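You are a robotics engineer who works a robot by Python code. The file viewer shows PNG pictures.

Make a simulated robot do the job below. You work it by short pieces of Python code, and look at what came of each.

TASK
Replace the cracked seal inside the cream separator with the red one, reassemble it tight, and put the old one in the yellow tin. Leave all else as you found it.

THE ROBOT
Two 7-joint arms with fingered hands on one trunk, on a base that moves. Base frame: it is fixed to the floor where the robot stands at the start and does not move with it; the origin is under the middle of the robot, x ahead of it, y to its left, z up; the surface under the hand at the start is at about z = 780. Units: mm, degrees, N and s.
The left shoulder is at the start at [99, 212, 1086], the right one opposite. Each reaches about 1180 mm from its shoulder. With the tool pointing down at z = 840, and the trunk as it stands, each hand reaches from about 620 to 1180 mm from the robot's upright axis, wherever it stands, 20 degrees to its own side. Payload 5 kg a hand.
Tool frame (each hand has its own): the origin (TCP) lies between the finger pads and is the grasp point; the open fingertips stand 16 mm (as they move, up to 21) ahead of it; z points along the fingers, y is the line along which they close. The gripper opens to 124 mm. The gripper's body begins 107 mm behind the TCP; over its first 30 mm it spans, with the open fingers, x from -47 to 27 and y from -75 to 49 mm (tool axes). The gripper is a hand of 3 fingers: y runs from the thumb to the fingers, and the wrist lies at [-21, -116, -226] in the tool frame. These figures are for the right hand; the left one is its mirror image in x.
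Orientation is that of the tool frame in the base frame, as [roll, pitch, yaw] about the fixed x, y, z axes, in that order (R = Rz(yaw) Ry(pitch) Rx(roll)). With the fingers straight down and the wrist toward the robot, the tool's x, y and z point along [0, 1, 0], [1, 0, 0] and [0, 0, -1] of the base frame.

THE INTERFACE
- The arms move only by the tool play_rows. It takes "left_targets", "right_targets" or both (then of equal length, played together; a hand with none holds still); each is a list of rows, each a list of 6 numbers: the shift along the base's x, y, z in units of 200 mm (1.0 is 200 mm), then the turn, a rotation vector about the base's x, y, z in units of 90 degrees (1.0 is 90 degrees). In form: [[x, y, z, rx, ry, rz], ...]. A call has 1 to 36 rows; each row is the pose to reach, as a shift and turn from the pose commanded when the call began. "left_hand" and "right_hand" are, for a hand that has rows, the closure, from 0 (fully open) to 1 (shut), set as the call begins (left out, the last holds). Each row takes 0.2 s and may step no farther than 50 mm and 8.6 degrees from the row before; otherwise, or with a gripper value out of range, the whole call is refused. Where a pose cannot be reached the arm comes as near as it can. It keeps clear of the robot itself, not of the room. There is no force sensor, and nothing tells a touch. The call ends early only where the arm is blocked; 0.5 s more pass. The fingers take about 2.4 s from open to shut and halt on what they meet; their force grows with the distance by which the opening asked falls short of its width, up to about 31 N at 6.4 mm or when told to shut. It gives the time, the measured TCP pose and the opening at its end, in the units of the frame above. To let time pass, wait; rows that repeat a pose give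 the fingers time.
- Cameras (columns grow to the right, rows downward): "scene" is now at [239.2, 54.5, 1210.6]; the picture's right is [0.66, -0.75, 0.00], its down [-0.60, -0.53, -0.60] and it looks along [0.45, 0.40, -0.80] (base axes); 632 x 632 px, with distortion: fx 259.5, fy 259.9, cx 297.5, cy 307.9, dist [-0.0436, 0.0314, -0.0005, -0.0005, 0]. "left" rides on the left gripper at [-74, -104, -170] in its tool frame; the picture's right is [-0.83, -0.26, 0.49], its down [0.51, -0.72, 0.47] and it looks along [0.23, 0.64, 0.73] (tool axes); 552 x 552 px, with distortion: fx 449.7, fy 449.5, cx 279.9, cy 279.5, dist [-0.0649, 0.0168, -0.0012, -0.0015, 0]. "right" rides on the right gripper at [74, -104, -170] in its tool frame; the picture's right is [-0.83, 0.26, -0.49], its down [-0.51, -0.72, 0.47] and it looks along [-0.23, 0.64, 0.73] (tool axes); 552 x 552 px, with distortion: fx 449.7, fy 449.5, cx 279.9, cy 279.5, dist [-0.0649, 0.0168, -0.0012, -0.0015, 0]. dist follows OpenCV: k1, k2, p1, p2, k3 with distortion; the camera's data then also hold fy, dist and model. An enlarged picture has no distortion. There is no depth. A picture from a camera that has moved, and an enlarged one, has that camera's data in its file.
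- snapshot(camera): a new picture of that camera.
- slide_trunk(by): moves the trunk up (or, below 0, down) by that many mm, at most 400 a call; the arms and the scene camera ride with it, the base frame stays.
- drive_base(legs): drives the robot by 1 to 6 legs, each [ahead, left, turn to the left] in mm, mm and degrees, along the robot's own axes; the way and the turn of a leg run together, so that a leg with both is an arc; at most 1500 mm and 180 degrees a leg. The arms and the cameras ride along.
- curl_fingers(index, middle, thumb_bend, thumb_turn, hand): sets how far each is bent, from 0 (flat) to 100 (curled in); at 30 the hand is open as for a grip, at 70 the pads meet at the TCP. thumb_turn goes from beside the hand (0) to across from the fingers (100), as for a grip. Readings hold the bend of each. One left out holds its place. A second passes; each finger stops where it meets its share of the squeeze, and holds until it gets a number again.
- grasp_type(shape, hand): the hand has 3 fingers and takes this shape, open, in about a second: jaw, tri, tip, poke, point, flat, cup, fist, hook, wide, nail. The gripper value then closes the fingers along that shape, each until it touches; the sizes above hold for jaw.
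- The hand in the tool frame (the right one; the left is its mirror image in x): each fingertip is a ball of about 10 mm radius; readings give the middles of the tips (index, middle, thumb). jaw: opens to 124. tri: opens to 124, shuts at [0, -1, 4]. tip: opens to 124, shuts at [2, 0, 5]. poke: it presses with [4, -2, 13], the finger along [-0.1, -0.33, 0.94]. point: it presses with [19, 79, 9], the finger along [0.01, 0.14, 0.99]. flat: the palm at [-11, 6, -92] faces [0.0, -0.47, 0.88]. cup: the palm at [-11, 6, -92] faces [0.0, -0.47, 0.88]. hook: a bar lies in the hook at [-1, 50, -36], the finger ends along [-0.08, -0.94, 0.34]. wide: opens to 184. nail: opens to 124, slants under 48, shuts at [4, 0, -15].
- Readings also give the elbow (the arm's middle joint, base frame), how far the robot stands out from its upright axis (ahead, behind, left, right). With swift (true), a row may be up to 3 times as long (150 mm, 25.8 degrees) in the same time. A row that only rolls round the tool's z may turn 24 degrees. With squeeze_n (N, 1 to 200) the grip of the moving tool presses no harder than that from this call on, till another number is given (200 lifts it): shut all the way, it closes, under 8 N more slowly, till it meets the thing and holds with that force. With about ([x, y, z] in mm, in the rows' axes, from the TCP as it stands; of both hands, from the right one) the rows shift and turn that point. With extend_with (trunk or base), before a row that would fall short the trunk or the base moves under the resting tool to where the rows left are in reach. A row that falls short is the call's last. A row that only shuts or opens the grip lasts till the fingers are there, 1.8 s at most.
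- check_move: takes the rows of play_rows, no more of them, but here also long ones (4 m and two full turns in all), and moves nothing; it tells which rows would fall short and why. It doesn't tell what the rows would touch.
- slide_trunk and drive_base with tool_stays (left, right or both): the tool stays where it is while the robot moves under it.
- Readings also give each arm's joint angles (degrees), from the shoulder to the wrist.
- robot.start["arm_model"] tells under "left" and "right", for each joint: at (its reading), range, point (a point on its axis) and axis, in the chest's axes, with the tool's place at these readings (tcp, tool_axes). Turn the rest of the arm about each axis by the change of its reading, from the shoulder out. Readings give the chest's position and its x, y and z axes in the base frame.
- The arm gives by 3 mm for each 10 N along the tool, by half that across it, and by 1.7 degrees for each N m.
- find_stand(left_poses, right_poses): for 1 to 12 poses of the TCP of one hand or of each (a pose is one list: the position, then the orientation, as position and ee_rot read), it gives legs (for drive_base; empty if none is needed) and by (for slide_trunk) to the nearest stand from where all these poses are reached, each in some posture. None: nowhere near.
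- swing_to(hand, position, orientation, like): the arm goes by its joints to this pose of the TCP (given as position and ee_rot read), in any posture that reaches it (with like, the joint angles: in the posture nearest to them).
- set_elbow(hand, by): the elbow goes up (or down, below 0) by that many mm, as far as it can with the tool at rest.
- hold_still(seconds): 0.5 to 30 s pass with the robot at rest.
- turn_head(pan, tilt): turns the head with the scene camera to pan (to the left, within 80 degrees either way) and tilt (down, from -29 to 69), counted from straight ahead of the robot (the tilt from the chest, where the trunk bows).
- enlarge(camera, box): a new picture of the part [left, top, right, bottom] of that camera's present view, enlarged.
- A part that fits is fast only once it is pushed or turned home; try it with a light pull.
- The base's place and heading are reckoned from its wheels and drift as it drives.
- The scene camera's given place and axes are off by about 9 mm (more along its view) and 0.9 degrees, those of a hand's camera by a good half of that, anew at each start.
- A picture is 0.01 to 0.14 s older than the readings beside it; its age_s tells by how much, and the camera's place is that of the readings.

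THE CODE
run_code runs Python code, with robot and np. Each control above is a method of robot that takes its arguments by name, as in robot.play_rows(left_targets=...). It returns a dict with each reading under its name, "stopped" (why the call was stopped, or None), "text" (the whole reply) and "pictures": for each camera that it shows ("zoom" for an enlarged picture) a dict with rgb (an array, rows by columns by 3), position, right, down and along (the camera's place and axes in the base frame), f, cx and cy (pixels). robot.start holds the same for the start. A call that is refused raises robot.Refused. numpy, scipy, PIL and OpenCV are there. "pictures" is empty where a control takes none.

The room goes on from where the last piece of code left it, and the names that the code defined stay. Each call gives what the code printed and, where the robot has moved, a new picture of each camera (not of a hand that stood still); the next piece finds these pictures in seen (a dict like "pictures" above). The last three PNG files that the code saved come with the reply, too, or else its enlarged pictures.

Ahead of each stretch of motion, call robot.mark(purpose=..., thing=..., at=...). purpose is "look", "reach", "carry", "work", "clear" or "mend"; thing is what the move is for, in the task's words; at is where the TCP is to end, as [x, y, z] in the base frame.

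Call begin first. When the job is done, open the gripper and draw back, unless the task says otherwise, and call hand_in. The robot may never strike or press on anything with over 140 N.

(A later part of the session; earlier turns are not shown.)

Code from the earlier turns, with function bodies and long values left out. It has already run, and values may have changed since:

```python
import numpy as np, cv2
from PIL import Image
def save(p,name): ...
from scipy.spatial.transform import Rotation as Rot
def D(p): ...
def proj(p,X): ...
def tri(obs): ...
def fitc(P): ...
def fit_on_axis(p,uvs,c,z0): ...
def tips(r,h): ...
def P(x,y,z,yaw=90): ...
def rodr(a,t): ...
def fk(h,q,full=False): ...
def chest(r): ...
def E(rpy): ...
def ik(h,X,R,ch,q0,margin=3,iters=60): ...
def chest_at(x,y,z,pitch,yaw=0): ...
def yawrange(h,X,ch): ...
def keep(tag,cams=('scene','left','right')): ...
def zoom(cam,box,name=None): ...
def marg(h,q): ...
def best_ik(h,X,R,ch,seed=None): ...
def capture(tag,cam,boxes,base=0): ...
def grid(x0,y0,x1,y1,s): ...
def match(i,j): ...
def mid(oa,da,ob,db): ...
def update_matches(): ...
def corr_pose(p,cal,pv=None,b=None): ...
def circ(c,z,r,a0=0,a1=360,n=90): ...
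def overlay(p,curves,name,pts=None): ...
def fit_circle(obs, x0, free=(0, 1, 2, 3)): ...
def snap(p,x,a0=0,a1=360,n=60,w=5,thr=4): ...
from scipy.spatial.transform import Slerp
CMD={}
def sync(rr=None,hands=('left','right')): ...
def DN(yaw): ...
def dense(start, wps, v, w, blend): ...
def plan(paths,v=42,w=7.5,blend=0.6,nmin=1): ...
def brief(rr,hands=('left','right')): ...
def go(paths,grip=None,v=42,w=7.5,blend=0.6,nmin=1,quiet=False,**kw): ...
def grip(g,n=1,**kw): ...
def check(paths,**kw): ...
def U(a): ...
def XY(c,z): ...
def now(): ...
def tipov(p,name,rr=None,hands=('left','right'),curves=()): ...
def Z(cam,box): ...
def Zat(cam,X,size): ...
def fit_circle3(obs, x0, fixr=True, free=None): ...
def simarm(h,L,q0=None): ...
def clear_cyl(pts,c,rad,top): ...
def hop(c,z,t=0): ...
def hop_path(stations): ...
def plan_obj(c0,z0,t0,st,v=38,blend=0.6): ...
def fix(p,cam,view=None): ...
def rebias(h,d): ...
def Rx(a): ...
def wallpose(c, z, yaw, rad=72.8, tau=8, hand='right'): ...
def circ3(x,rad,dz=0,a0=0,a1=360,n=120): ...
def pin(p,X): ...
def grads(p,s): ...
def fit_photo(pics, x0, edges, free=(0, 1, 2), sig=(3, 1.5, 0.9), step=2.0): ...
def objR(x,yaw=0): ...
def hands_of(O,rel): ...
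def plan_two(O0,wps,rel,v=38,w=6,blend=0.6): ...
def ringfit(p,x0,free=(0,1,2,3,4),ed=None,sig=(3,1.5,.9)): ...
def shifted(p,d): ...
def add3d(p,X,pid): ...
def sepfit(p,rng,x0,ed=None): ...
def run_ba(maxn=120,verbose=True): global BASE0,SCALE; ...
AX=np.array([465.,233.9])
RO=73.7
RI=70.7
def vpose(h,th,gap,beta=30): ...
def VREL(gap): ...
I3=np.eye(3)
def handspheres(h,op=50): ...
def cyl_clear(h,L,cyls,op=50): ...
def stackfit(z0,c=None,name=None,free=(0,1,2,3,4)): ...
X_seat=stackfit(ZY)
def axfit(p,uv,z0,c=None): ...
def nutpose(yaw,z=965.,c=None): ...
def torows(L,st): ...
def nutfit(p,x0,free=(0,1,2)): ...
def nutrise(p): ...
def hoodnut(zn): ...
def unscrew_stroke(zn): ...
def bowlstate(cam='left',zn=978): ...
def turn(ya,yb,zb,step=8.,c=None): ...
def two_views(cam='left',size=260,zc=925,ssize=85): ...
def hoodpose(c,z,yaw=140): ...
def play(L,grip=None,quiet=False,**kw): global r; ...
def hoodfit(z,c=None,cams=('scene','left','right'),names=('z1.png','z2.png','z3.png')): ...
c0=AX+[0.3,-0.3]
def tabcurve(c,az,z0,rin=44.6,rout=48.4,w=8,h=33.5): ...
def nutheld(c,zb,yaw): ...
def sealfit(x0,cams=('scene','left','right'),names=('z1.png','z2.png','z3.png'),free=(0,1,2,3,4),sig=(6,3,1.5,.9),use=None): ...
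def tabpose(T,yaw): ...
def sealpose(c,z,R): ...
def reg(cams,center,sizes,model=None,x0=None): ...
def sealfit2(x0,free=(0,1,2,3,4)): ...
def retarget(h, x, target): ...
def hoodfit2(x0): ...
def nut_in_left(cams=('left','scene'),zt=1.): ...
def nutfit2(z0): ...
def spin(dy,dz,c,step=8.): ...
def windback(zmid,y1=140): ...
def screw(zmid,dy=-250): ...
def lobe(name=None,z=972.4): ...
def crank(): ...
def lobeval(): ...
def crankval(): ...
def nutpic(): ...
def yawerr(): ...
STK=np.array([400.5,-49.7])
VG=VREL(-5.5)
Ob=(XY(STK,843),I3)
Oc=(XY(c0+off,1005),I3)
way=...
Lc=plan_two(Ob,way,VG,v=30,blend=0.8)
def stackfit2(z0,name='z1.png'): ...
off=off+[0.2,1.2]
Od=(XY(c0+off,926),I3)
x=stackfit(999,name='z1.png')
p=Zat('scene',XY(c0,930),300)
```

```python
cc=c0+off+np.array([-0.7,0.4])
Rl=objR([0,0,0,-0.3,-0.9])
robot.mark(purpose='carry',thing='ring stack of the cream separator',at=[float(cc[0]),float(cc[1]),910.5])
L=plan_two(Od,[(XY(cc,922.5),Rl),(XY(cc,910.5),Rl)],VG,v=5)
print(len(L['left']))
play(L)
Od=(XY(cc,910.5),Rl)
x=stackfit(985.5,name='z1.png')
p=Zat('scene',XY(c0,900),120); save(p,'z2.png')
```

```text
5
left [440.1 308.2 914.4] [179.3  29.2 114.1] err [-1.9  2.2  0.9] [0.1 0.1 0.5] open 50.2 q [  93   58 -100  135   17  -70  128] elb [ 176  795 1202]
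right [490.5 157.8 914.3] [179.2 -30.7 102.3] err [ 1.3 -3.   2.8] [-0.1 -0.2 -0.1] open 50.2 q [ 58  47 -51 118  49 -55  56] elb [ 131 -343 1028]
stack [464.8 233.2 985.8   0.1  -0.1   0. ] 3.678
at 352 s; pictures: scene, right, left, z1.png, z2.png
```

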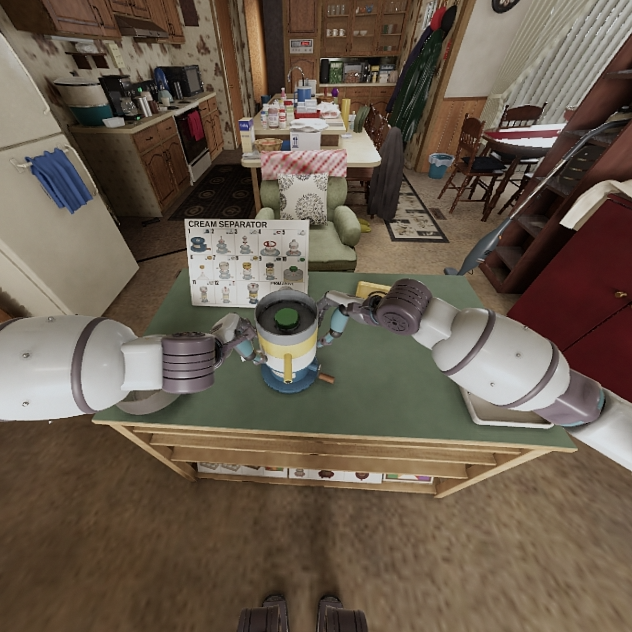

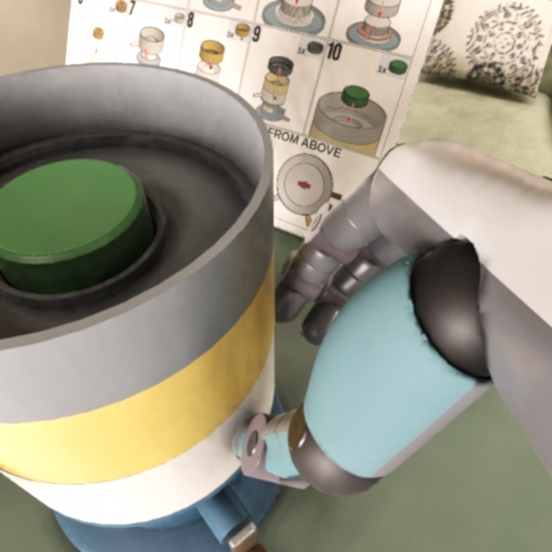

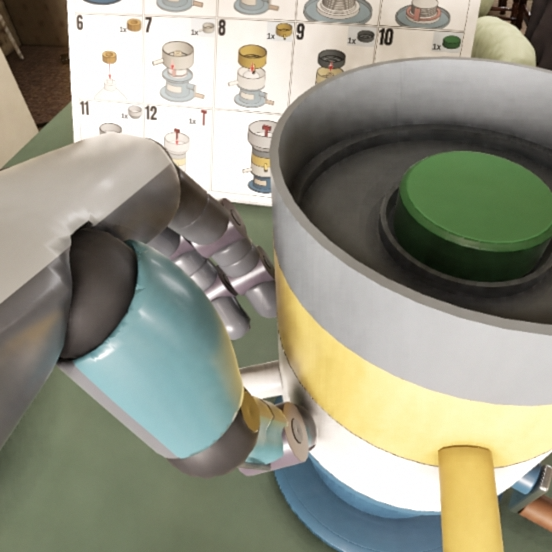

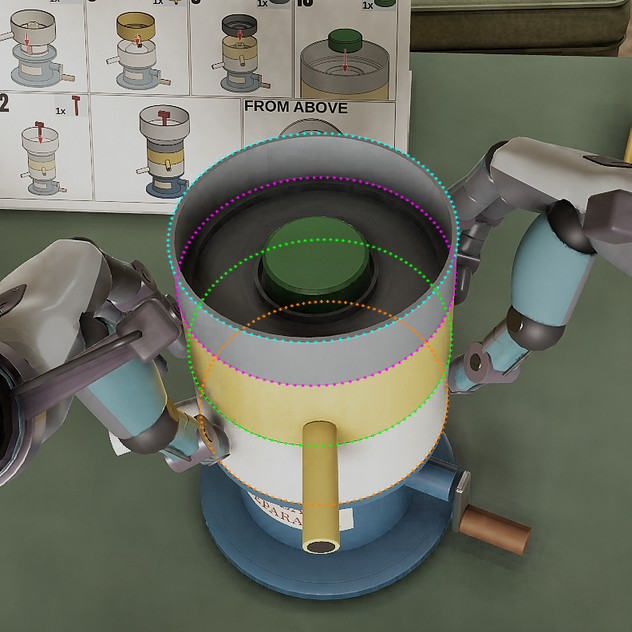

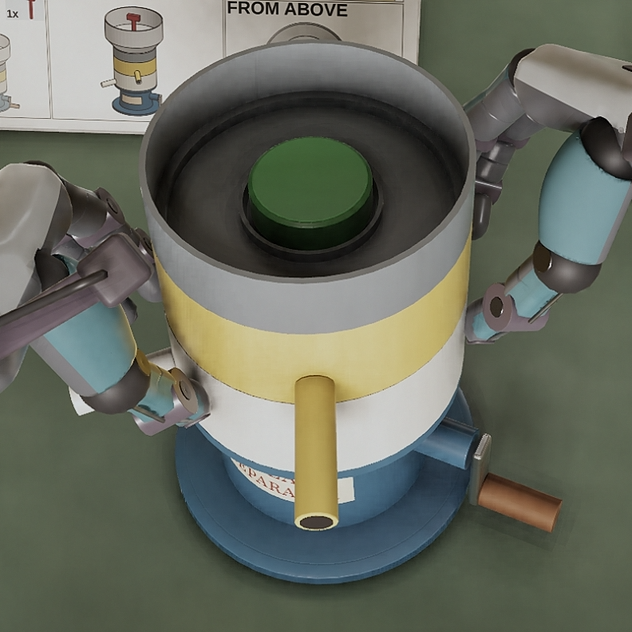

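```python
HP=np.array([404.3,601.])
A1=hands_of((XY(cc,913),Rl),VREL(15)); A2=hands_of((XY(c0,1000),I3),VREL(40))
T0=hop(HP,945,-15)
def slerp(Ra,Rb,f): return Slerp([0,1],Rot.from_matrix([Ra,Rb]))([f]).as_matrix()[0]
pr=[A1['right']+(12,),A2['right'],(np.array([420,140,1075.]),slerp(A2['right'][1],T0['right'][1],0.4)),(np.array([345,300,1075.]),slerp(A2['right'][1],T0['right'][1],0.8)),(np.array([334.6,480,1010.]),T0['right'][1]),T0['right']]
pl=[A1['left']+(12,),A2['left'],(np.array([440,480,1040.]),slerp(A2['left'][1],T0['left'][1],0.4)),(np.array([474,650,1000.]),slerp(A2['left'][1],T0['left'][1],0.9)),T0['left']]
for h in ('left','right'):
    print(h,np.degrees(Rot.from_matrix(T0[h][1]@A2[h][1].T).as_rotvec()))
L=plan({'left':pl,'right':pr})
print(len(L['left']))
for h in L:
    S=simarm(h,L[h])
    cl=cyl_clear(h,L[h],[(c0,74,780,1019)])
    for k,(q,e,pts) in enumerate(S):
        print(h,k,L[h][k][0].round(),np.round(q),np.round(e,1),round(clear_cyl(pts,c0,74,1019)),cl[k])
check({'left':pl,'right':pr});
```

```text
left [  23.8  -34.6 -154.1]
right [-26.7 -14.5  32.2]
27
left 0 [441. 309. 914.] [  93.   58. -100.  134.   17.  -69.  128.] 0.1 130 -3
left 1 [438. 318. 917.] [  93.   60. -101.  135.   17.  -68.  127.] 0.2 138 6
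left 2 [434. 329. 934.] [  95.   62. -100.  137.   19.  -67.  126.] 0.0 155 17
left 3 [431. 341. 969.] [ 98.  65. -99. 139.  24. -67. 124.] 0.0 183 28
left 4 [429. 353. 997.] [101.  68. -98. 140.  28. -64. 119.] 0.0 210 40
left 5 [ 430.  368. 1007.] [103.  72. -98. 139.  31. -57. 111.] 0.1 228 50
left 6 [ 431.  383. 1012.] [104.  76. -99. 138.  35. -48. 100.] 0.1 245 61
left 7 [ 432.  399. 1016.] [ 106.   78. -101.  135.   42.  -40.   87.] 0.2 262 72
left 8 [ 434.  414. 1021.] [ 109.   80. -102.  133.   52.  -33.   71.] 0.3 280 83
left 9 [ 435.  429. 1025.] [ 112.   82. -104.  130.   67.  -29.   51.] 0.1 298 95
left 10 [ 437.  445. 1030.] [ 114.   82. -105.  126.   84.  -28.   28.] 0.1 315 107
left 11 [ 438.  460. 1034.] [ 114.   83. -104.  123.  101.  -29.    5.] 0.0 333 119
left 12 [ 440.  476. 1038.] [ 114.   83. -103.  119.  114.  -33.  -13.] 0.5 349 132
left 13 [ 442.  491. 1037.] [ 113.   82. -101.  115.  123.  -39.  -28.] 0.0 364 145
left 14 [ 445.  507. 1034.] [ 112.   81. -100.  111.  130.  -44.  -40.] 0.1 376 156
left 15 [ 449.  523. 1030.] [111.  79. -99. 107. 134. -50. -50.] 0.0 388 167
left 16 [ 452.  539. 1026.] [110.  77. -99. 103. 136. -57. -58.] 0.0 398 180
left 17 [ 455.  555. 1022.] [110.  76. -98.  99. 137. -63. -66.] 0.0 408 191
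left 18 [ 458.  571. 1019.] [110.  74. -98.  95. 138. -69. -73.] 0.0 417 204
left 19 [ 461.  587. 1015.] [110.  72. -98.  92. 137. -74. -80.] 0.0 425 216
left 20 [ 465.  603. 1011.] [110.  71. -98.  89. 136. -80. -87.] 0.0 431 228
left 21 [ 468.  619. 1007.] [110.  69. -98.  86. 134. -85. -93.] 0.0 437 241
left 22 [ 471.  635. 1003.] [ 110.   68.  -98.   84.  132.  -89. -100.] 0.0 441 256
left 23 [473. 650. 993.] [ 110.   66.  -98.   82.  130.  -93. -107.] 0.0 438 269
left 24 [474. 660. 972.] [ 109.   65.  -99.   81.  126.  -95. -114.] 0.0 428 281
left 25 [474. 668. 952.] [ 108.   64.  -99.   80.  124.  -95. -119.] 0.0 418 292
left 26 [474. 671. 945.] [ 107.   64. -100.   80.  123.  -95. -121.] 0.1 415 295
right 0 [490. 159. 912.] [ 58.  46. -51. 118.  49. -55.  56.] 0.0 131 -3
right 1 [492. 153. 912.] [ 58.  47. -51. 118.  49. -54.  56.] 0.1 136 3
right 2 [494. 145. 915.] [ 58.  48. -51. 118.  51. -54.  55.] 0.1 143 10
right 3 [497. 137. 931.] [ 60.  49. -50. 118.  52. -55.  55.] 0.4 156 18
right 4 [499. 130. 957.] [ 62.  50. -49. 119.  55. -57.  55.] 0.0 175 25
right 5 [500. 123. 985.] [ 64.  50. -48. 120.  57. -59.  55.] 0.0 196 32
right 6 [ 492.  121. 1009.] [ 66.  51. -48. 122.  59. -62.  54.] 0.0 213 28
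right 7 [ 473.  126. 1028.] [ 68.  51. -48. 125.  60. -64.  53.] 0.0 227 15
right 8 [ 452.  131. 1047.] [ 70.  52. -49. 128.  61. -68.  52.] 0.0 242 19
right 9 [ 431.  139. 1064.] [ 73.  51. -49. 131.  62. -71.  51.] 0.0 256 31
right 10 [ 414.  155. 1074.] [ 75.  49. -50. 133.  61. -74.  51.] 0.0 261 37
right 11 [ 401.  180. 1075.] [ 76.  46. -52. 134.  59. -77.  52.] 0.0 255 39
right 12 [ 389.  206. 1075.] [ 78.  42. -55. 134.  57. -80.  53.] 0.0 250 39
right 13 [ 377.  232. 1075.] [ 80.  38. -57. 135.  55. -83.  53.] 0.0 235 39
right 14 [ 364.  258. 1075.] [ 81.  35. -59. 135.  53. -86.  54.] 0.0 220 40
right 15 [ 353.  285. 1074.] [ 83.  30. -62. 135.  52. -88.  55.] 0.0 208 45
right 16 [ 345.  311. 1070.] [ 84.  27. -64. 134.  50. -90.  55.] 0.0 192 56
right 17 [ 343.  339. 1061.] [ 84.  23. -66. 132.  48. -90.  55.] 0.0 172 70
right 18 [ 341.  366. 1051.] [ 85.  20. -69. 129.  46. -91.  55.] 0.0 154 89
right 19 [ 340.  393. 1041.] [ 85.  16. -71. 127.  44. -91.  55.] 0.0 138 111
right 20 [ 338.  420. 1032.] [ 85.  13. -73. 124.  42. -91.  55.] 0.0 125 136
right 21 [ 336.  448. 1022.] [ 85.  10. -74. 121.  41. -90.  55.] 0.0 114 156
right 22 [ 335.  473. 1010.] [ 85.   7. -76. 118.  39. -90.  54.] 0.0 105 175
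right 23 [335. 494. 991.] [ 84.   5. -78. 115.  37. -88.  54.] 0.0 93 189
right 24 [335. 512. 969.] [ 83.   3. -80. 113.  35. -86.  54.] 0.0 80 196
right 25 [335. 527. 951.] [ 82.   2. -81. 110.  34. -85.  54.] 0.0 72 199
right 26 [335. 531. 945.] [ 82.   2. -82. 110.  33. -84.  54.] 0.1 69 200
27 rows: every row is in reach
left fingertips at the last pose, as now bent (base frame): [[442.0, 652.0, 940.0], [460.0, 634.0, 940.0], [498.0, 695.0, 942.0]]
right fingertips at the last pose, as now bent (base frame): [[354.0, 562.0, 940.0], [370.0, 545.0, 940.0], [310.0, 507.0, 942.0]]
at 352 s; pictures: scene
```

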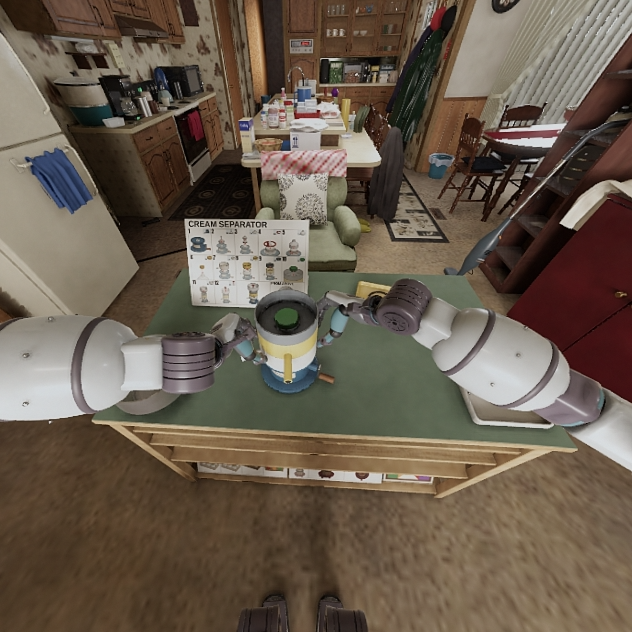

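```python
print([(j['range']) for j in robot.start['arm_model']['left']['joints']] if 'joints' in robot.start['arm_model']['left'] else robot.start['arm_model']['left'])
A3=hands_of((XY(c0,1040),I3),VREL(45))
pr=[A1['right']+(12,),hands_of((XY(c0,960),I3),VREL(35))['right'],A3['right'],(np.array([410,140,1090.]),slerp(A2['right'][1],T0['right'][1],0.4)),(np.array([345,300,1080.]),slerp(A2['right'][1],T0['right'][1],0.8)),(np.array([334.6,480,1010.]),T0['right'][1]),T0['right']]
pl=[A1['left']+(12,),hands_of((XY(c0,960),I3),VREL(35))['left'],(np.array([440,470,1020.]),slerp(A2['left'][1],T0['left'][1],0.35)),(np.array([474,650,1000.]),slerp(A2['left'][1],T0['left'][1],0.9)),T0['left']]
L=plan({'left':pl,'right':pr})
D=HP-np.array(AX)
L2=plan_obj(HP,945,-15,[(HP,859,-15)])
L3=plan_obj(HP,859,-15,[(HP,960,-13),(np.array(AX)+0.9*D,1060,-5),(np.array(AX)+0.55*D,1140,0),(AX,1140,0),(AX,1092,0)])
for h in L:
    LL=L[h]+L2[h]+L3[h]
    S=simarm(h,LL)
    cl=cyl_clear(h,LL,[(c0,74,780,1019)])
    for k,(q,e,pts) in enumerate(S):
        if k<12 or k%2==0 or k==len(L[h])+len(L2[h])-1: print(h,k,LL[k][0].round(),np.round(q),np.round(e,1),round(clear_cyl(pts,c0,74,1019)),cl[k],pts[3].round())
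```

```text
{'at': [16.71, 61.48, 51.68, 129.15, 73.13, -93.54, 15.36], 'range': [[-66.0, 170.0], [-23.0, 147.0], [-147.0, 147.0], [2.0, 144.0], [-164.0, 164.0], [-115.0, 115.0], [-172.0, 172.0]], 'point': [[20.0, 127.9, 0.0], [20.0, 211.7, 0.0], [39.7, 337.8, -65.6], [99.9, 645.5, -188.6], [143.8, 641.2, -49.7], [209.9, 561.8, 232.3], [262.5, 561.8, 216.3]], 'axis': [[0.0, -1.0, 0.0], [0.9577, 0.0, 0.2876], [-0.1373, -0.8787, 0.4572], [0.9081, -0.296, -0.2962], [-0.2201, 0.2642, -0.939], [-0.0774, -0.9643, -0.2532], [-0.957, 0.0006, 0.2902]], 'slides': [False, False, False, False, False, False, False], 'tcp': [436.4, 540.3, 118.5], 'tool_axes': [[0.0005, 1.0, -0.0003], [0.8077, -0.0002, 0.5896], [0.5896, -0.0006, -0.8077]]}
left 0 [441. 309. 914.] [  93.   58. -100.  134.   17.  -69.  128.] 0.1 130 -3 [ 174.  797. 1200.]
left 1 [438. 318. 917.] [  93.   60. -101.  135.   17.  -68.  127.] 0.2 138 6 [ 164.  804. 1204.]
left 2 [434. 331. 932.] [  95.   62. -100.  137.   19.  -67.  126.] 0.0 156 19 [ 149.  816. 1216.]
left 3 [431. 347. 958.] [  97.   66. -100.  138.   22.  -63.  122.] 0.0 182 34 [ 125.  832. 1235.]
left 4 [431. 364. 971.] [ 100.   70. -100.  138.   25.  -56.  114.] 0.1 204 47 [  96.  848. 1250.]
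left 5 [432. 381. 979.] [ 102.   74. -101.  136.   29.  -47.  104.] 0.1 224 59 [  69.  860. 1261.]
left 6 [434. 398. 987.] [ 105.   77. -103.  134.   36.  -38.   91.] 0.2 245 71 [  46.  868. 1271.]
left 7 [435. 415. 994.] [ 108.   79. -105.  132.   46.  -31.   75.] 0.4 266 84 [  28.  873. 1280.]
left 8 [ 437.  432. 1002.] [ 112.   81. -108.  129.   63.  -26.   53.] 0.1 287 97 [  16.  876. 1287.]
left 9 [ 438.  448. 1010.] [ 115.   82. -110.  125.   83.  -25.   28.] 0.1 308 110 [   8.  878. 1291.]
left 10 [ 440.  465. 1017.] [ 116.   82. -109.  122.  102.  -27.    4.] 0.1 328 123 [   5.  879. 1293.]
left 11 [ 442.  481. 1018.] [ 115.   82. -107.  118.  116.  -31.  -16.] 0.0 345 135 [   8.  878. 1292.]
left 12 [ 445.  497. 1017.] [ 114.   81. -105.  114.  125.  -37.  -31.] 0.0 359 146 [  15.  877. 1291.]
left 14 [ 451.  528. 1014.] [ 112.   79. -103.  106.  135.  -49.  -52.] 0.0 385 169 [  36.  871. 1290.]
left 16 [ 457.  558. 1010.] [ 112.   75. -101.   98.  138.  -62.  -68.] 0.0 406 192 [  62.  863. 1289.]
left 18 [ 463.  589. 1007.] [ 111.   72. -101.   92.  138.  -74.  -81.] 0.0 424 217 [  89.  853. 1289.]
left 20 [ 468.  620. 1003.] [ 112.   69. -100.   86.  135.  -84.  -94.] 0.0 436 242 [ 114.  842. 1290.]
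left 22 [473. 650. 993.] [ 112.   66. -101.   82.  131.  -92. -107.] 0.0 439 269 [ 134.  832. 1290.]
left 24 [474. 668. 952.] [ 110.   64. -102.   80.  124.  -95. -120.] 0.0 419 292 [ 148.  824. 1281.]
left 26 [474. 671. 934.] [ 109.   63. -103.   80.  123.  -94. -122.] 0.1 412 295 [ 152.  821. 1276.]
left 28 [474. 671. 870.] [ 104.   61. -104.   76.  123.  -89. -126.] 0.0 393 295 [ 164.  812. 1253.]
left 29 [474. 671. 859.] [ 103.   61. -104.   76.  123.  -89. -126.] 0.1 391 295 [ 166.  810. 1249.]
left 30 [474. 671. 869.] [ 104.   61. -104.   76.  123.  -89. -126.] 0.1 394 295 [ 164.  812. 1253.]
left 32 [472. 672. 937.] [ 109.   64. -103.   80.  124.  -93. -121.] 0.0 417 296 [ 147.  824. 1277.]
left 34 [ 469.  659. 1010.] [ 114.   66. -101.   84.  126.  -96. -112.] 0.0 437 282 [ 132.  833. 1299.]
left 36 [ 469.  626. 1071.] [ 118.   67.  -99.   88.  129.  -96. -102.] 0.0 445 261 [ 128.  835. 1316.]
left 38 [ 476.  565. 1112.] [121.  64. -97.  92. 131. -93. -93.] 0.0 426 222 [ 147.  824. 1330.]
left 40 [ 485.  499. 1139.] [122.  60. -96.  94. 132. -90. -86.] 0.0 403 182 [ 175.  805. 1343.]
left 42 [ 497.  424. 1140.] [122.  54. -96.  94. 133. -85. -81.] 0.0 364 131 [ 215.  774. 1349.]
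left 44 [ 509.  350. 1139.] [122.  47. -96.  94. 133. -81. -76.] 0.0 332 106 [ 255.  734. 1354.]
left 46 [ 514.  319. 1102.] [119.  44. -97.  93. 131. -77. -76.] 0.5 289 68 [ 272.  717. 1340.]
right 0 [490. 159. 912.] [ 58.  46. -51. 118.  49. -55.  56.] 0.0 131 -3 [ 133. -342. 1029.]
right 1 [492. 152. 913.] [ 58.  47. -51. 118.  50. -54.  56.] 0.1 137 3 [ 131. -346. 1032.]
right 2 [495. 143. 917.] [ 59.  48. -51. 118.  51. -54.  55.] 0.2 146 12 [ 129. -351. 1038.]
right 3 [498. 133. 937.] [ 60.  49. -50. 118.  53. -55.  54.] 0.0 162 22 [ 132. -358. 1050.]
right 4 [501. 123. 966.] [ 62.  50. -49. 119.  56. -58.  54.] 0.0 184 31 [ 138. -364. 1064.]
right 5 [503. 118. 997.] [ 65.  51. -48. 120.  59. -60.  55.] 0.0 206 37 [ 145. -368. 1077.]
right 6 [ 502.  116. 1027.] [ 67.  51. -47. 121.  61. -62.  55.] 0.0 229 39 [ 152. -370. 1090.]
right 7 [ 487.  118. 1049.] [ 69.  52. -47. 123.  62. -65.  54.] 0.0 245 38 [ 157. -373. 1100.]
right 8 [ 461.  125. 1064.] [ 71.  52. -47. 127.  63. -68.  53.] 0.0 256 38 [ 162. -375. 1110.]
right 9 [ 434.  134. 1078.] [ 73.  52. -48. 130.  63. -71.  52.] 0.0 269 45 [ 169. -374. 1118.]
right 10 [ 411.  148. 1087.] [ 75.  50. -49. 133.  63. -74.  52.] 0.0 276 51 [ 182. -366. 1123.]
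right 11 [ 397.  173. 1088.] [ 77.  47. -51. 135.  61. -78.  53.] 0.0 270 51 [ 205. -345. 1119.]
right 12 [ 385.  202. 1086.] [ 79.  43. -54. 135.  58. -81.  53.] 0.0 261 50 [ 230. -318. 1115.]
right 14 [ 361.  261. 1082.] [ 82.  34. -59. 135.  54. -86.  55.] 0.0 224 47 [ 276. -257. 1111.]
right 16 [ 344.  320. 1072.] [ 85.  26. -65. 133.  50. -90.  55.] 0.0 189 62 [ 311. -191. 1109.]
right 18 [ 340.  379. 1049.] [ 85.  18. -70. 128.  45. -91.  56.] 0.0 148 100 [ 329. -131. 1102.]
right 20 [ 337.  438. 1026.] [ 86.  11. -74. 122.  41. -90.  55.] 0.0 119 149 [ 339.  -72. 1097.]
right 22 [335. 491. 995.] [ 85.   5. -78. 116.  38. -88.  54.] 0.0 96 186 [ 339.  -23. 1088.]
right 24 [335. 526. 951.] [ 83.   2. -81. 110.  34. -85.  55.] 0.0 72 199 [ 329.    4. 1070.]
right 26 [335. 531. 934.] [ 82.   2. -83. 109.  33. -83.  55.] 0.1 64 196 [ 325.    6. 1062.]
right 28 [335. 531. 870.] [ 78.   3. -86. 106.  28. -78.  55.] 0.0 40 167 [ 308.   -3. 1034.]
right 29 [335. 531. 859.] [ 78.   3. -87. 106.  27. -77.  55.] 0.1 38 163 [ 305.   -4. 1030.]
right 30 [335. 531. 869.] [ 78.   3. -86. 106.  28. -78.  54.] 0.1 40 166 [ 308.   -3. 1034.]
right 32 [337. 529. 937.] [ 82.   2. -82. 109.  34. -82.  53.] 0.0 63 192 [ 327.    1. 1066.]
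right 34 [ 345.  506. 1010.] [ 87.   4. -77. 113.  42. -84.  48.] 0.0 101 189 [ 346.  -17. 1105.]
right 36 [ 358.  463. 1071.] [ 91.   9. -71. 116.  52. -85.  42.] 0.0 144 158 [ 357.  -56. 1138.]
right 38 [ 372.  397. 1112.] [ 93.  16. -66. 120.  59. -85.  36.] 0.0 183 124 [ 354. -117. 1158.]
right 40 [ 386.  328. 1139.] [ 93.  24. -61. 123.  67. -85.  30.] 0.0 222 113 [ 338. -181. 1170.]
right 42 [ 398.  253. 1140.] [ 91.  33. -58. 126.  72. -83.  24.] 0.0 258 106 [ 304. -251. 1169.]
right 44 [ 411.  179. 1139.] [ 89.  42. -54. 127.  77. -81.  17.] 0.0 295 105 [ 259. -314. 1171.]
right 46 [ 416.  149. 1102.] [ 84.  47. -54. 127.  76. -77.  13.] 0.0 289 68 [ 227. -342. 1155.]
at 352 s; pictures: none, as the robot has not moved
```

```python
k=6
robot.mark(purpose='clear',thing='ring stack of the cream separator',at=[float(v) for v in L['right'][k-1][0]])
play({h:L[h][:k] for h in L},quiet=True)
robot.mark(purpose='reach',thing='tank of the cream separator',at=[float(v) for v in T0['right'][0]])
play({h:L[h][k:] for h in L})
x=stackfit(985.5,name='z1.png')
```

```text
left [473.  670.3 943.6] [179.8  -0.1 -44.9] err [-1.  -0.4 -1.4] [-0.2  0.1  0.1] open 50.0 q [ 109   64 -102   80  124  -95 -122] elb [ 151  825 1277]
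right [334.1 531.3 945.6] [-180.    -0.1  134.9] err [-0.5  0.   0.6] [ 0.1  0.1 -0.1] open 46.4 q [ 82   2 -82 110  33 -85  54] elb [ 326    8 1066]
Traceback (most recent call last):
  File "code118", line 6, in <module>
    x=stackfit(985.5,name='z1.png')
  File "code48", line 12, in stackfit
    p=Zat('scene',XY(c,z0-35),140)
  File "code20", line 15, in Zat
    p=fix(robot.snapshot(camera=cam)['pictures'][cam],cam);u=proj(p,X)[0];W=p['rgb'].shape[0]
                                                             ~~~~^^^^^
  File "code4", line 14, in proj
    uv,_=cv2.projectPoints(c,np.zeros(3),np.zeros(3),K(p),D(p)); return uv[:,0]
                                                          ~^^^
TypeError: 'numpy.ndarray' object is not callable
at 359 s; pictures: scene, right, left
```

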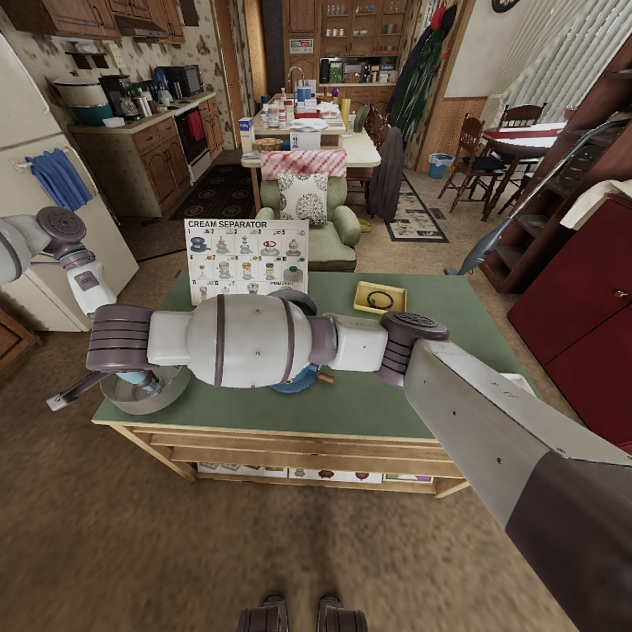

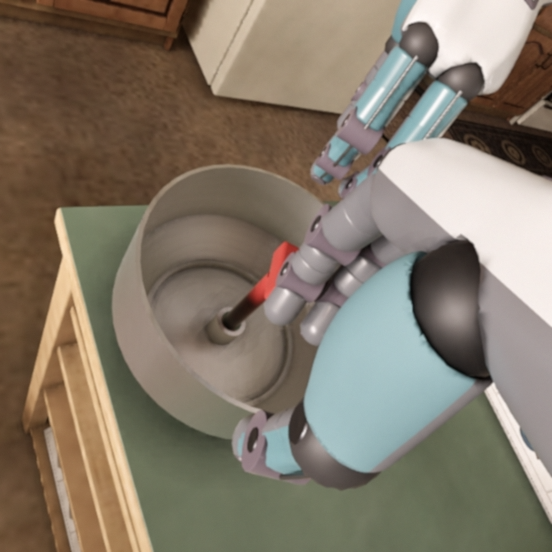

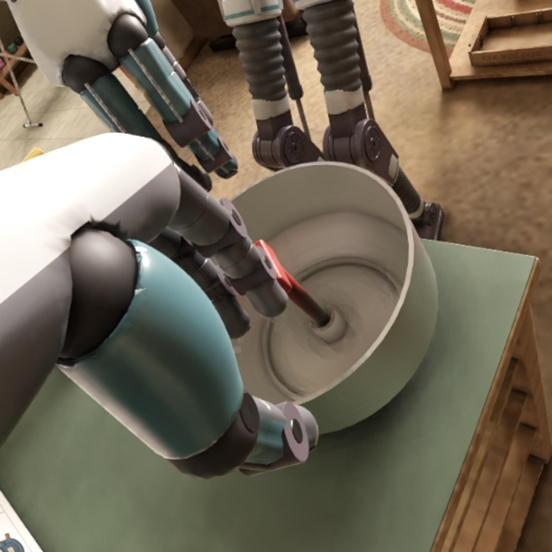

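```python
DLT=HP-np.array(AX)
def D(p): return np.array(p.get('dist',np.zeros(5)),float) if p.get('dist') is not None else np.zeros(5)
pL=fix(robot.snapshot(camera='left')['pictures']['left'],'left');pR=fix(robot.snapshot(camera='right')['pictures']['right'],'right')
print(pL['position'],pR['position'])
x,s=fit_photo([pL,pR],[404.5,601,885],[(99.5,0),(96.5,0)],free=(0,1,2),sig=(3,1.5,0.9));print(x,s)
overlay(pL,[circ3(x,99.5),circ3(x,96.5)],'z1.png');overlay(pR,[circ3(x,99.5),circ3(x,96.5)],'z2.png')
xT=x
```

```text
[ 496.2  802.8 1116.4] [ 208.1  510.7 1118.5]
[403.9 599.5 886.    0.    0.    0. ] 2.956
at 359 s; pictures: z1.png, z2.png
```

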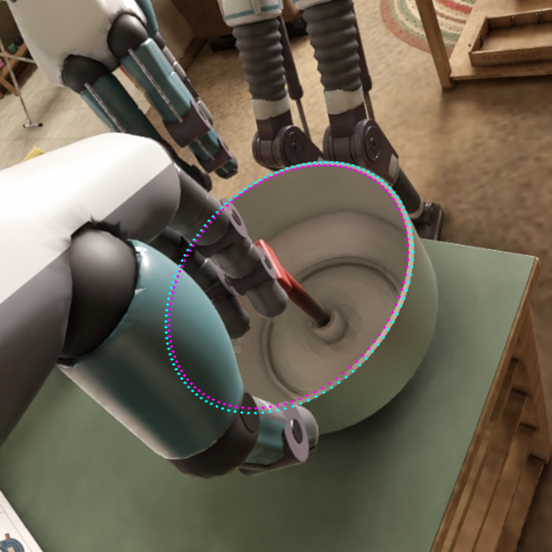

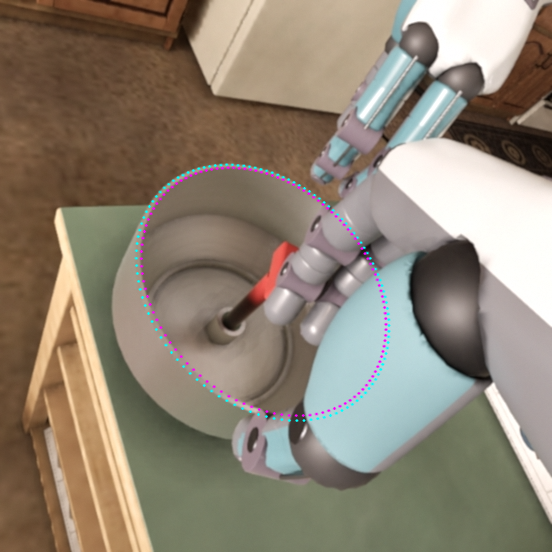

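```python
HP=np.array([404.0,599.9])
T1=hop(HP,860,-15)
L=plan({h:[T1[h]] for h in T1},v=25)
for h in L:
    S=simarm(h,L[h]);print(h,[round(clear_cyl(p,c0,74,1019)) for q,e,p in S])
robot.mark(purpose='reach',thing='tank of the cream separator',at=[float(v) for v in T1['right'][0]])
play(L)
grip({'left':1,'right':1},squeeze_n=200)
```

```text
right [66, 59, 50, 43, 39, 38]
left [414, 409, 402, 396, 392, 390]
right [333.2 530.5 860.4] [179.9   0.  134.9] err [-1.1  0.3  0.4] [ 0.1 -0.1 -0.1] open 46.4 q [ 78   3 -87 106  27 -78  55] elb [ 308   -8 1030]
left [471.9 668.7 859.7] [179.9   0.  -44.8] err [-1.8 -0.9 -0.3] [-0.1  0.1  0.2] open 50.0 q [ 103   61 -104   76  123  -89 -126] elb [ 164  814 1248]
left [471.5 668.3 859.3] [179.8   0.  -44.8] err [-2.2 -1.3 -0.7] [-0.1  0.1  0.2] open 0.0 q [ 103   61 -104   77  123  -89 -126] elb [ 164  814 1248]
right [333.5 530.7 861.2] [179.9  -0.1 134.9] err [-0.8  0.5  1.2] [ 0.1 -0.  -0.1] open 0.5 q [ 78   3 -87 106  27 -78  55] elb [ 307   -5 1028]
at 363 s; pictures: scene, right, left
```

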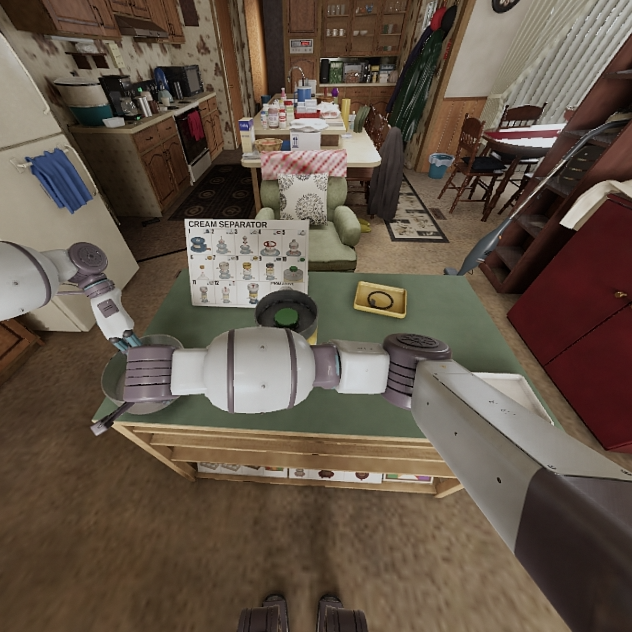

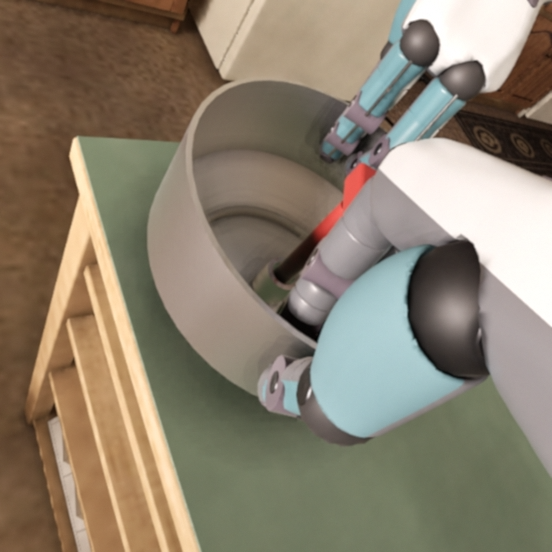

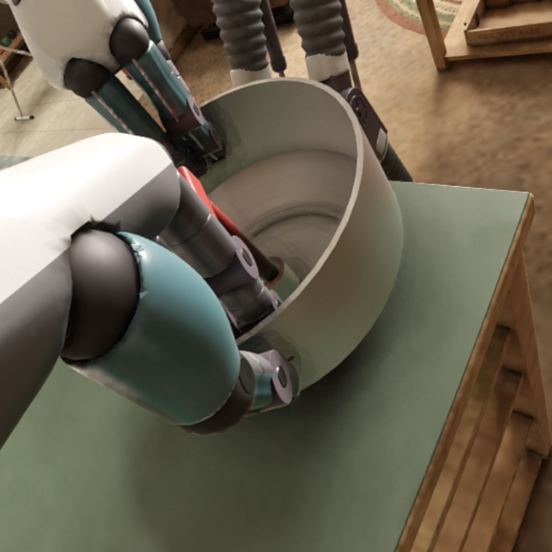

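```python
p=Zat('scene',XY(c0,985),110)
x,s=fit_photo([p],[465,233.4,985.5],[(RO,33.7,(-100,100)),(RI,33.7,(-100,100))],free=(0,1,2),sig=(4,2,1));print(x,s)
overlay(p,[circ3([465.2,233.4,985.5,0,0],RO,33.7)],'z1.png')
pL=fix(robot.snapshot(camera='left')['pictures']['left'],'left');pR=fix(robot.snapshot(camera='right')['pictures']['right'],'right')
x,s=fit_photo([pL,pR],[404,600,886],[(99.5,0),(96.5,0)],free=(0,1,2),sig=(3,1.5,0.9));print(x,s)
L3=plan_obj(HP,860,-15,[(HP,880,-15,15),(HP,960,-13),(np.array(AX)+0.9*DLT,1060,-5),(np.array(AX)+0.55*DLT,1140,0),(np.array(AX)+0.1*DLT,1140,0),(AX,1122,0,20)],v=32)
print(len(L3['left']))
for X,Y in zip(L3['left'],L3['right']):
    c=(X[0]+Y[0])/2; print(c.round(), 'dist',round(np.linalg.norm(c[:2]-c0)),'foot',round(c[2]+25.5-107))
print(robot.check_move(**{h+'_targets':torows(L3[h],CMD[h]) for h in L3})['text'])
```

```text
[478.  235.6 974.2   0.    0.    0. ] 1.001
[405.9 600.6 885.7   0.    0.    0. ] 2.718
21
[404. 600. 864.] dist 371 foot 782
[404. 600. 878.] dist 371 foot 797
[404. 600. 904.] dist 371 foot 822
[404. 600. 935.] dist 371 foot 854
[405. 596. 967.] dist 367 foot 885
[406. 586. 998.] dist 358 foot 916
[ 408.  576. 1028.] dist 347 foot 946
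[ 411.  562. 1055.] dist 332 foot 974
[ 415.  539. 1076.] dist 309 foot 994
[ 419.  512. 1093.] dist 282 foot 1011
[ 424.  485. 1110.] dist 254 foot 1028
[ 428.  457. 1126.] dist 227 foot 1045
[ 433.  429. 1137.] dist 198 foot 1056
[ 438.  398. 1140.] dist 166 foot 1058
[ 443.  366. 1140.] dist 134 foot 1058
[ 448.  334. 1140.] dist 102 foot 1058
[ 454.  302. 1140.] dist 70 foot 1058
[ 458.  274. 1138.] dist 41 foot 1056
[ 462.  253. 1131.] dist 20 foot 1050
[ 464.  239. 1124.] dist 5 foot 1043
[ 465.  234. 1122.] dist 0 foot 1040
every row is in reach
left fingertips at the last pose, as now bent (base frame): [[504.0, 317.0, 1117.0], [524.0, 305.0, 1118.0], [519.0, 329.0, 1119.0]]
right fingertips at the last pose, as now bent (base frame): [[417.0, 158.0, 1118.0], [433.0, 149.0, 1118.0], [414.0, 140.0, 1120.0]]
at 363 s; pictures: scene, z1.png
```

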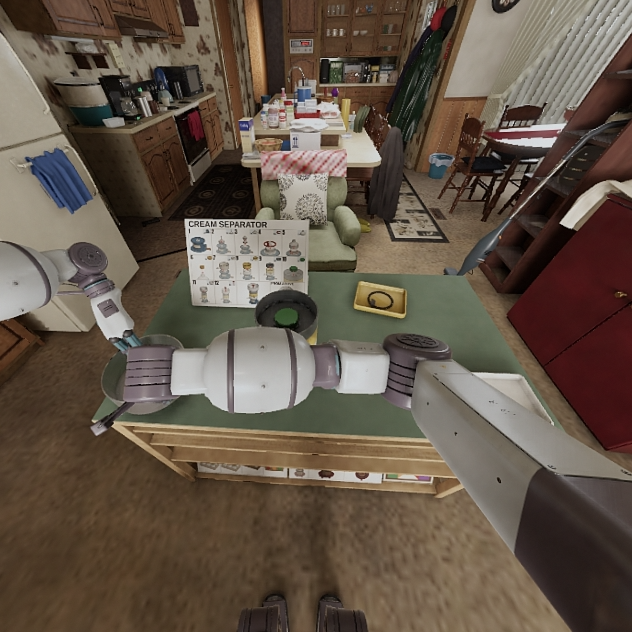

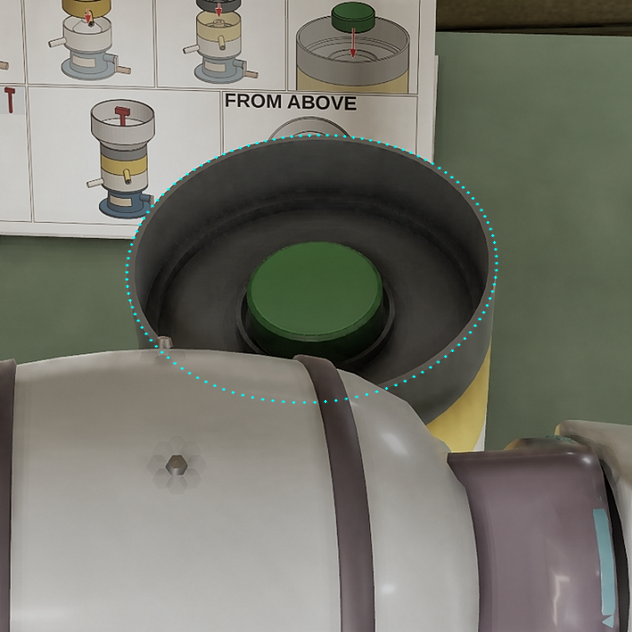

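```python
robot.mark(purpose='carry',thing='tank of the cream separator',at=[float(v) for v in L3['right'][-1][0]])
play(L3)
pL=fix(robot.snapshot(camera='left')['pictures']['left'],'left');pR=fix(robot.snapshot(camera='right')['pictures']['right'],'right')
ps=Zat('scene',XY(c0,1040),260)
x,s=fit_photo([pL,pR],[465,234,1147.5],[(99.5,0),(96.5,0)],free=(0,1,2,3,4),sig=(3,1.5,0.9));print('hands',x,s)
xs,s=fit_photo([ps],[465,234,1147.5],[(99.5,0),(96.5,0)],free=(0,1,2,3,4),sig=(3,1.5,0.9));print('scene',xs,s)
overlay(ps,[circ3(xs,99.5),circ3([465.2,233.4,985.5,0,0],RO,33.7),circ3([465.2,233.4,985.5,0,0],RO,0),circ3([465.2,233.4,985.5,0,0],RO,-51.9),circ3(xs,68,-107)],'z1.png');save(ps,'z2.png')
```

```text
left [ 512.3  319.4 1122.7] [180.    0.  -29.9] err [-2.   0.1  0.7] [ 0.  -0.   0.1] open 0.0 q [120  44 -96  94 132 -78 -75] elb [ 273  719 1350]
right [ 415.9  149.9 1123. ] [179.5  -0.1 150.1] err [0.2 1.4 1. ] [ 0.5 -0.2  0.1] open 0.0 q [ 86  46 -52 127  78 -78  13] elb [ 232 -336 1164]
hands [ 465.4  234.1 1150.8   -0.7    1.1    0. ] 2.7
scene [ 465.1  234.6 1149.1    0.4   -0.8    0. ] 1.92
at 368 s; pictures: scene, right, left, z1.png, z2.png
```

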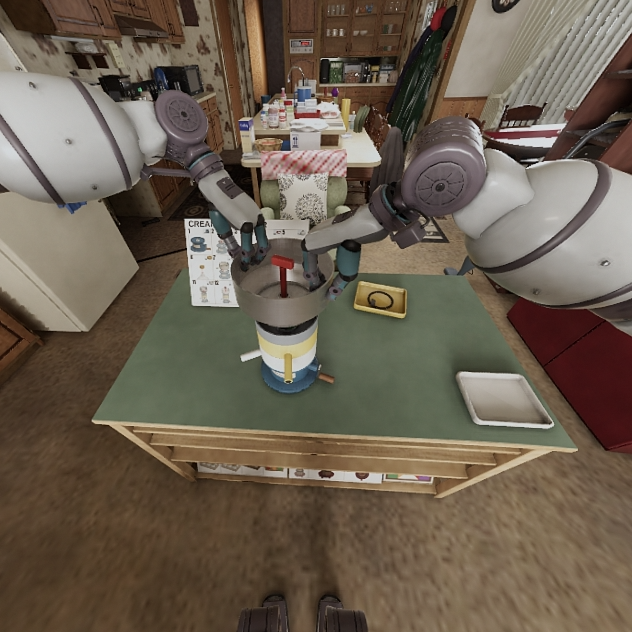

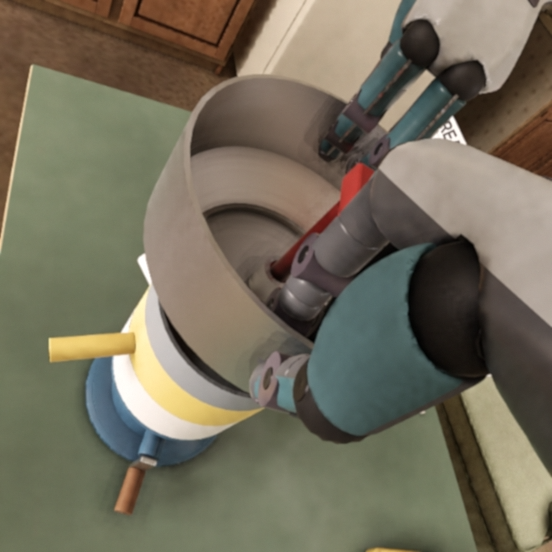

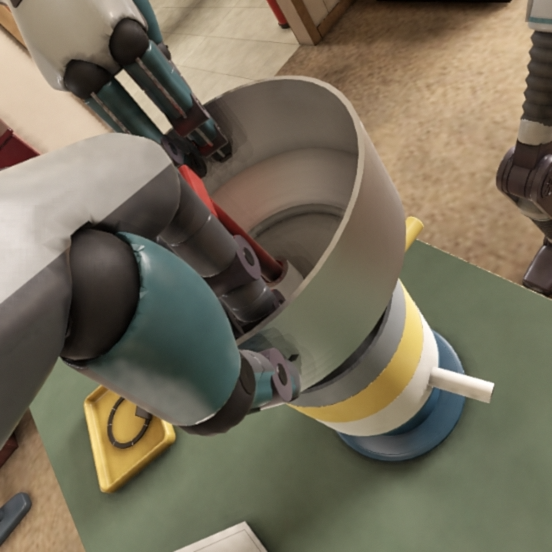

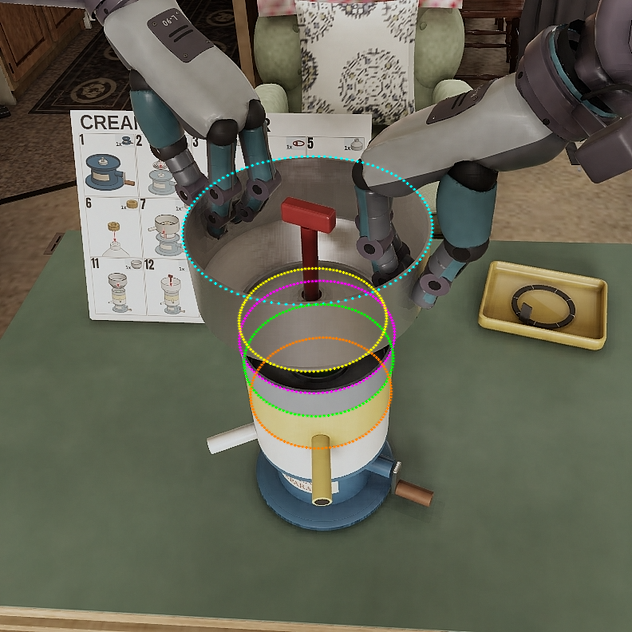

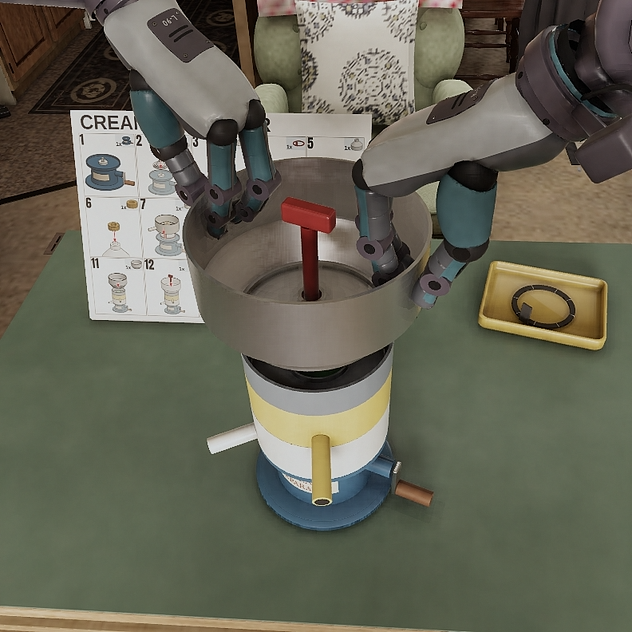

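```python
ps=Zat('scene',XY(c0,1120),130);pk=Zat('scene',XY(c0,950),110)
xs,s=fit_photo([ps],[465,234,1148.5],[(99.5,0),(96.5,0)],free=(0,1,2,3,4),sig=(3,1.5,0.9));print('scene tank',xs,s)
xs0,s=fit_photo([ps],[465,234,1148.5],[(99.5,0),(96.5,0)],free=(0,1,2),sig=(3,1.5,0.9));print('scene tank level',xs0,s)
xa,s=fit_photo([ps,pL,pR],[465,234,1148.5],[(99.5,0),(96.5,0)],free=(0,1,2,3,4),sig=(3,1.5,0.9));print('all tank',xa,s)
ed=[(RO,33.7,'near'),(RI,33.7,'near'),(RO,0,'near'),(RO,-51.9,'near'),(RO,-109.6,'near')]
xk,s=fit_photo([pk],[465.2,233.4,985.5],ed,free=(0,1,2),sig=(4,2,1));print('scene stack',xk,s)
xk2,s=fit_photo([pk],[465.2,233.4,985.5],ed,free=(0,1),sig=(4,2,1));print('scene stack z fixed',xk2,s)
xh,s=fit_photo([pL,pR],[465.2,233.4,985.5],ed,free=(0,1,2),sig=(3,1.5,1));print('hands stack',xh,s)
overlay(ps,[circ3(xs,99.5),circ3(xs,96.5),circ3(xs,99.5,-65),circ3(xs,65,-100)],'z1.png')
overlay(pk,[circ3(xk,RO,d) for d in (33.7,0,-51.9,-109.6)],'z2.png')
im=[]
for p in (pL,pR):
    overlay(p,[circ3(xa,99.5)]+[circ3(xh,RO,d) for d in (33.7,0,-51.9,-109.6)],'t.png');im.append(np.array(Image.open('t.png')))
import os;os.remove('t.png')
Image.fromarray(np.hstack(im)).save('z3.png')
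```

```text
scene tank [ 464.6  234.5 1148.9    0.7   -0.8    0. ] 1.824
scene tank level [ 463.6  234.  1150.5    0.     0.     0. ] 1.41
all tank [ 465.3  234.5 1148.4    0.6   -0.8    0. ] 4.428
scene stack [464.2 233.6 986.9   0.    0.    0. ] 2.426
scene stack z fixed [465.2 233.7 985.5   0.    0.    0. ] 2.402
hands stack [465.3 233.3 987.9   0.    0.    0. ] 3.656
at 368 s; pictures: z1.png, z2.png, z3.png
```

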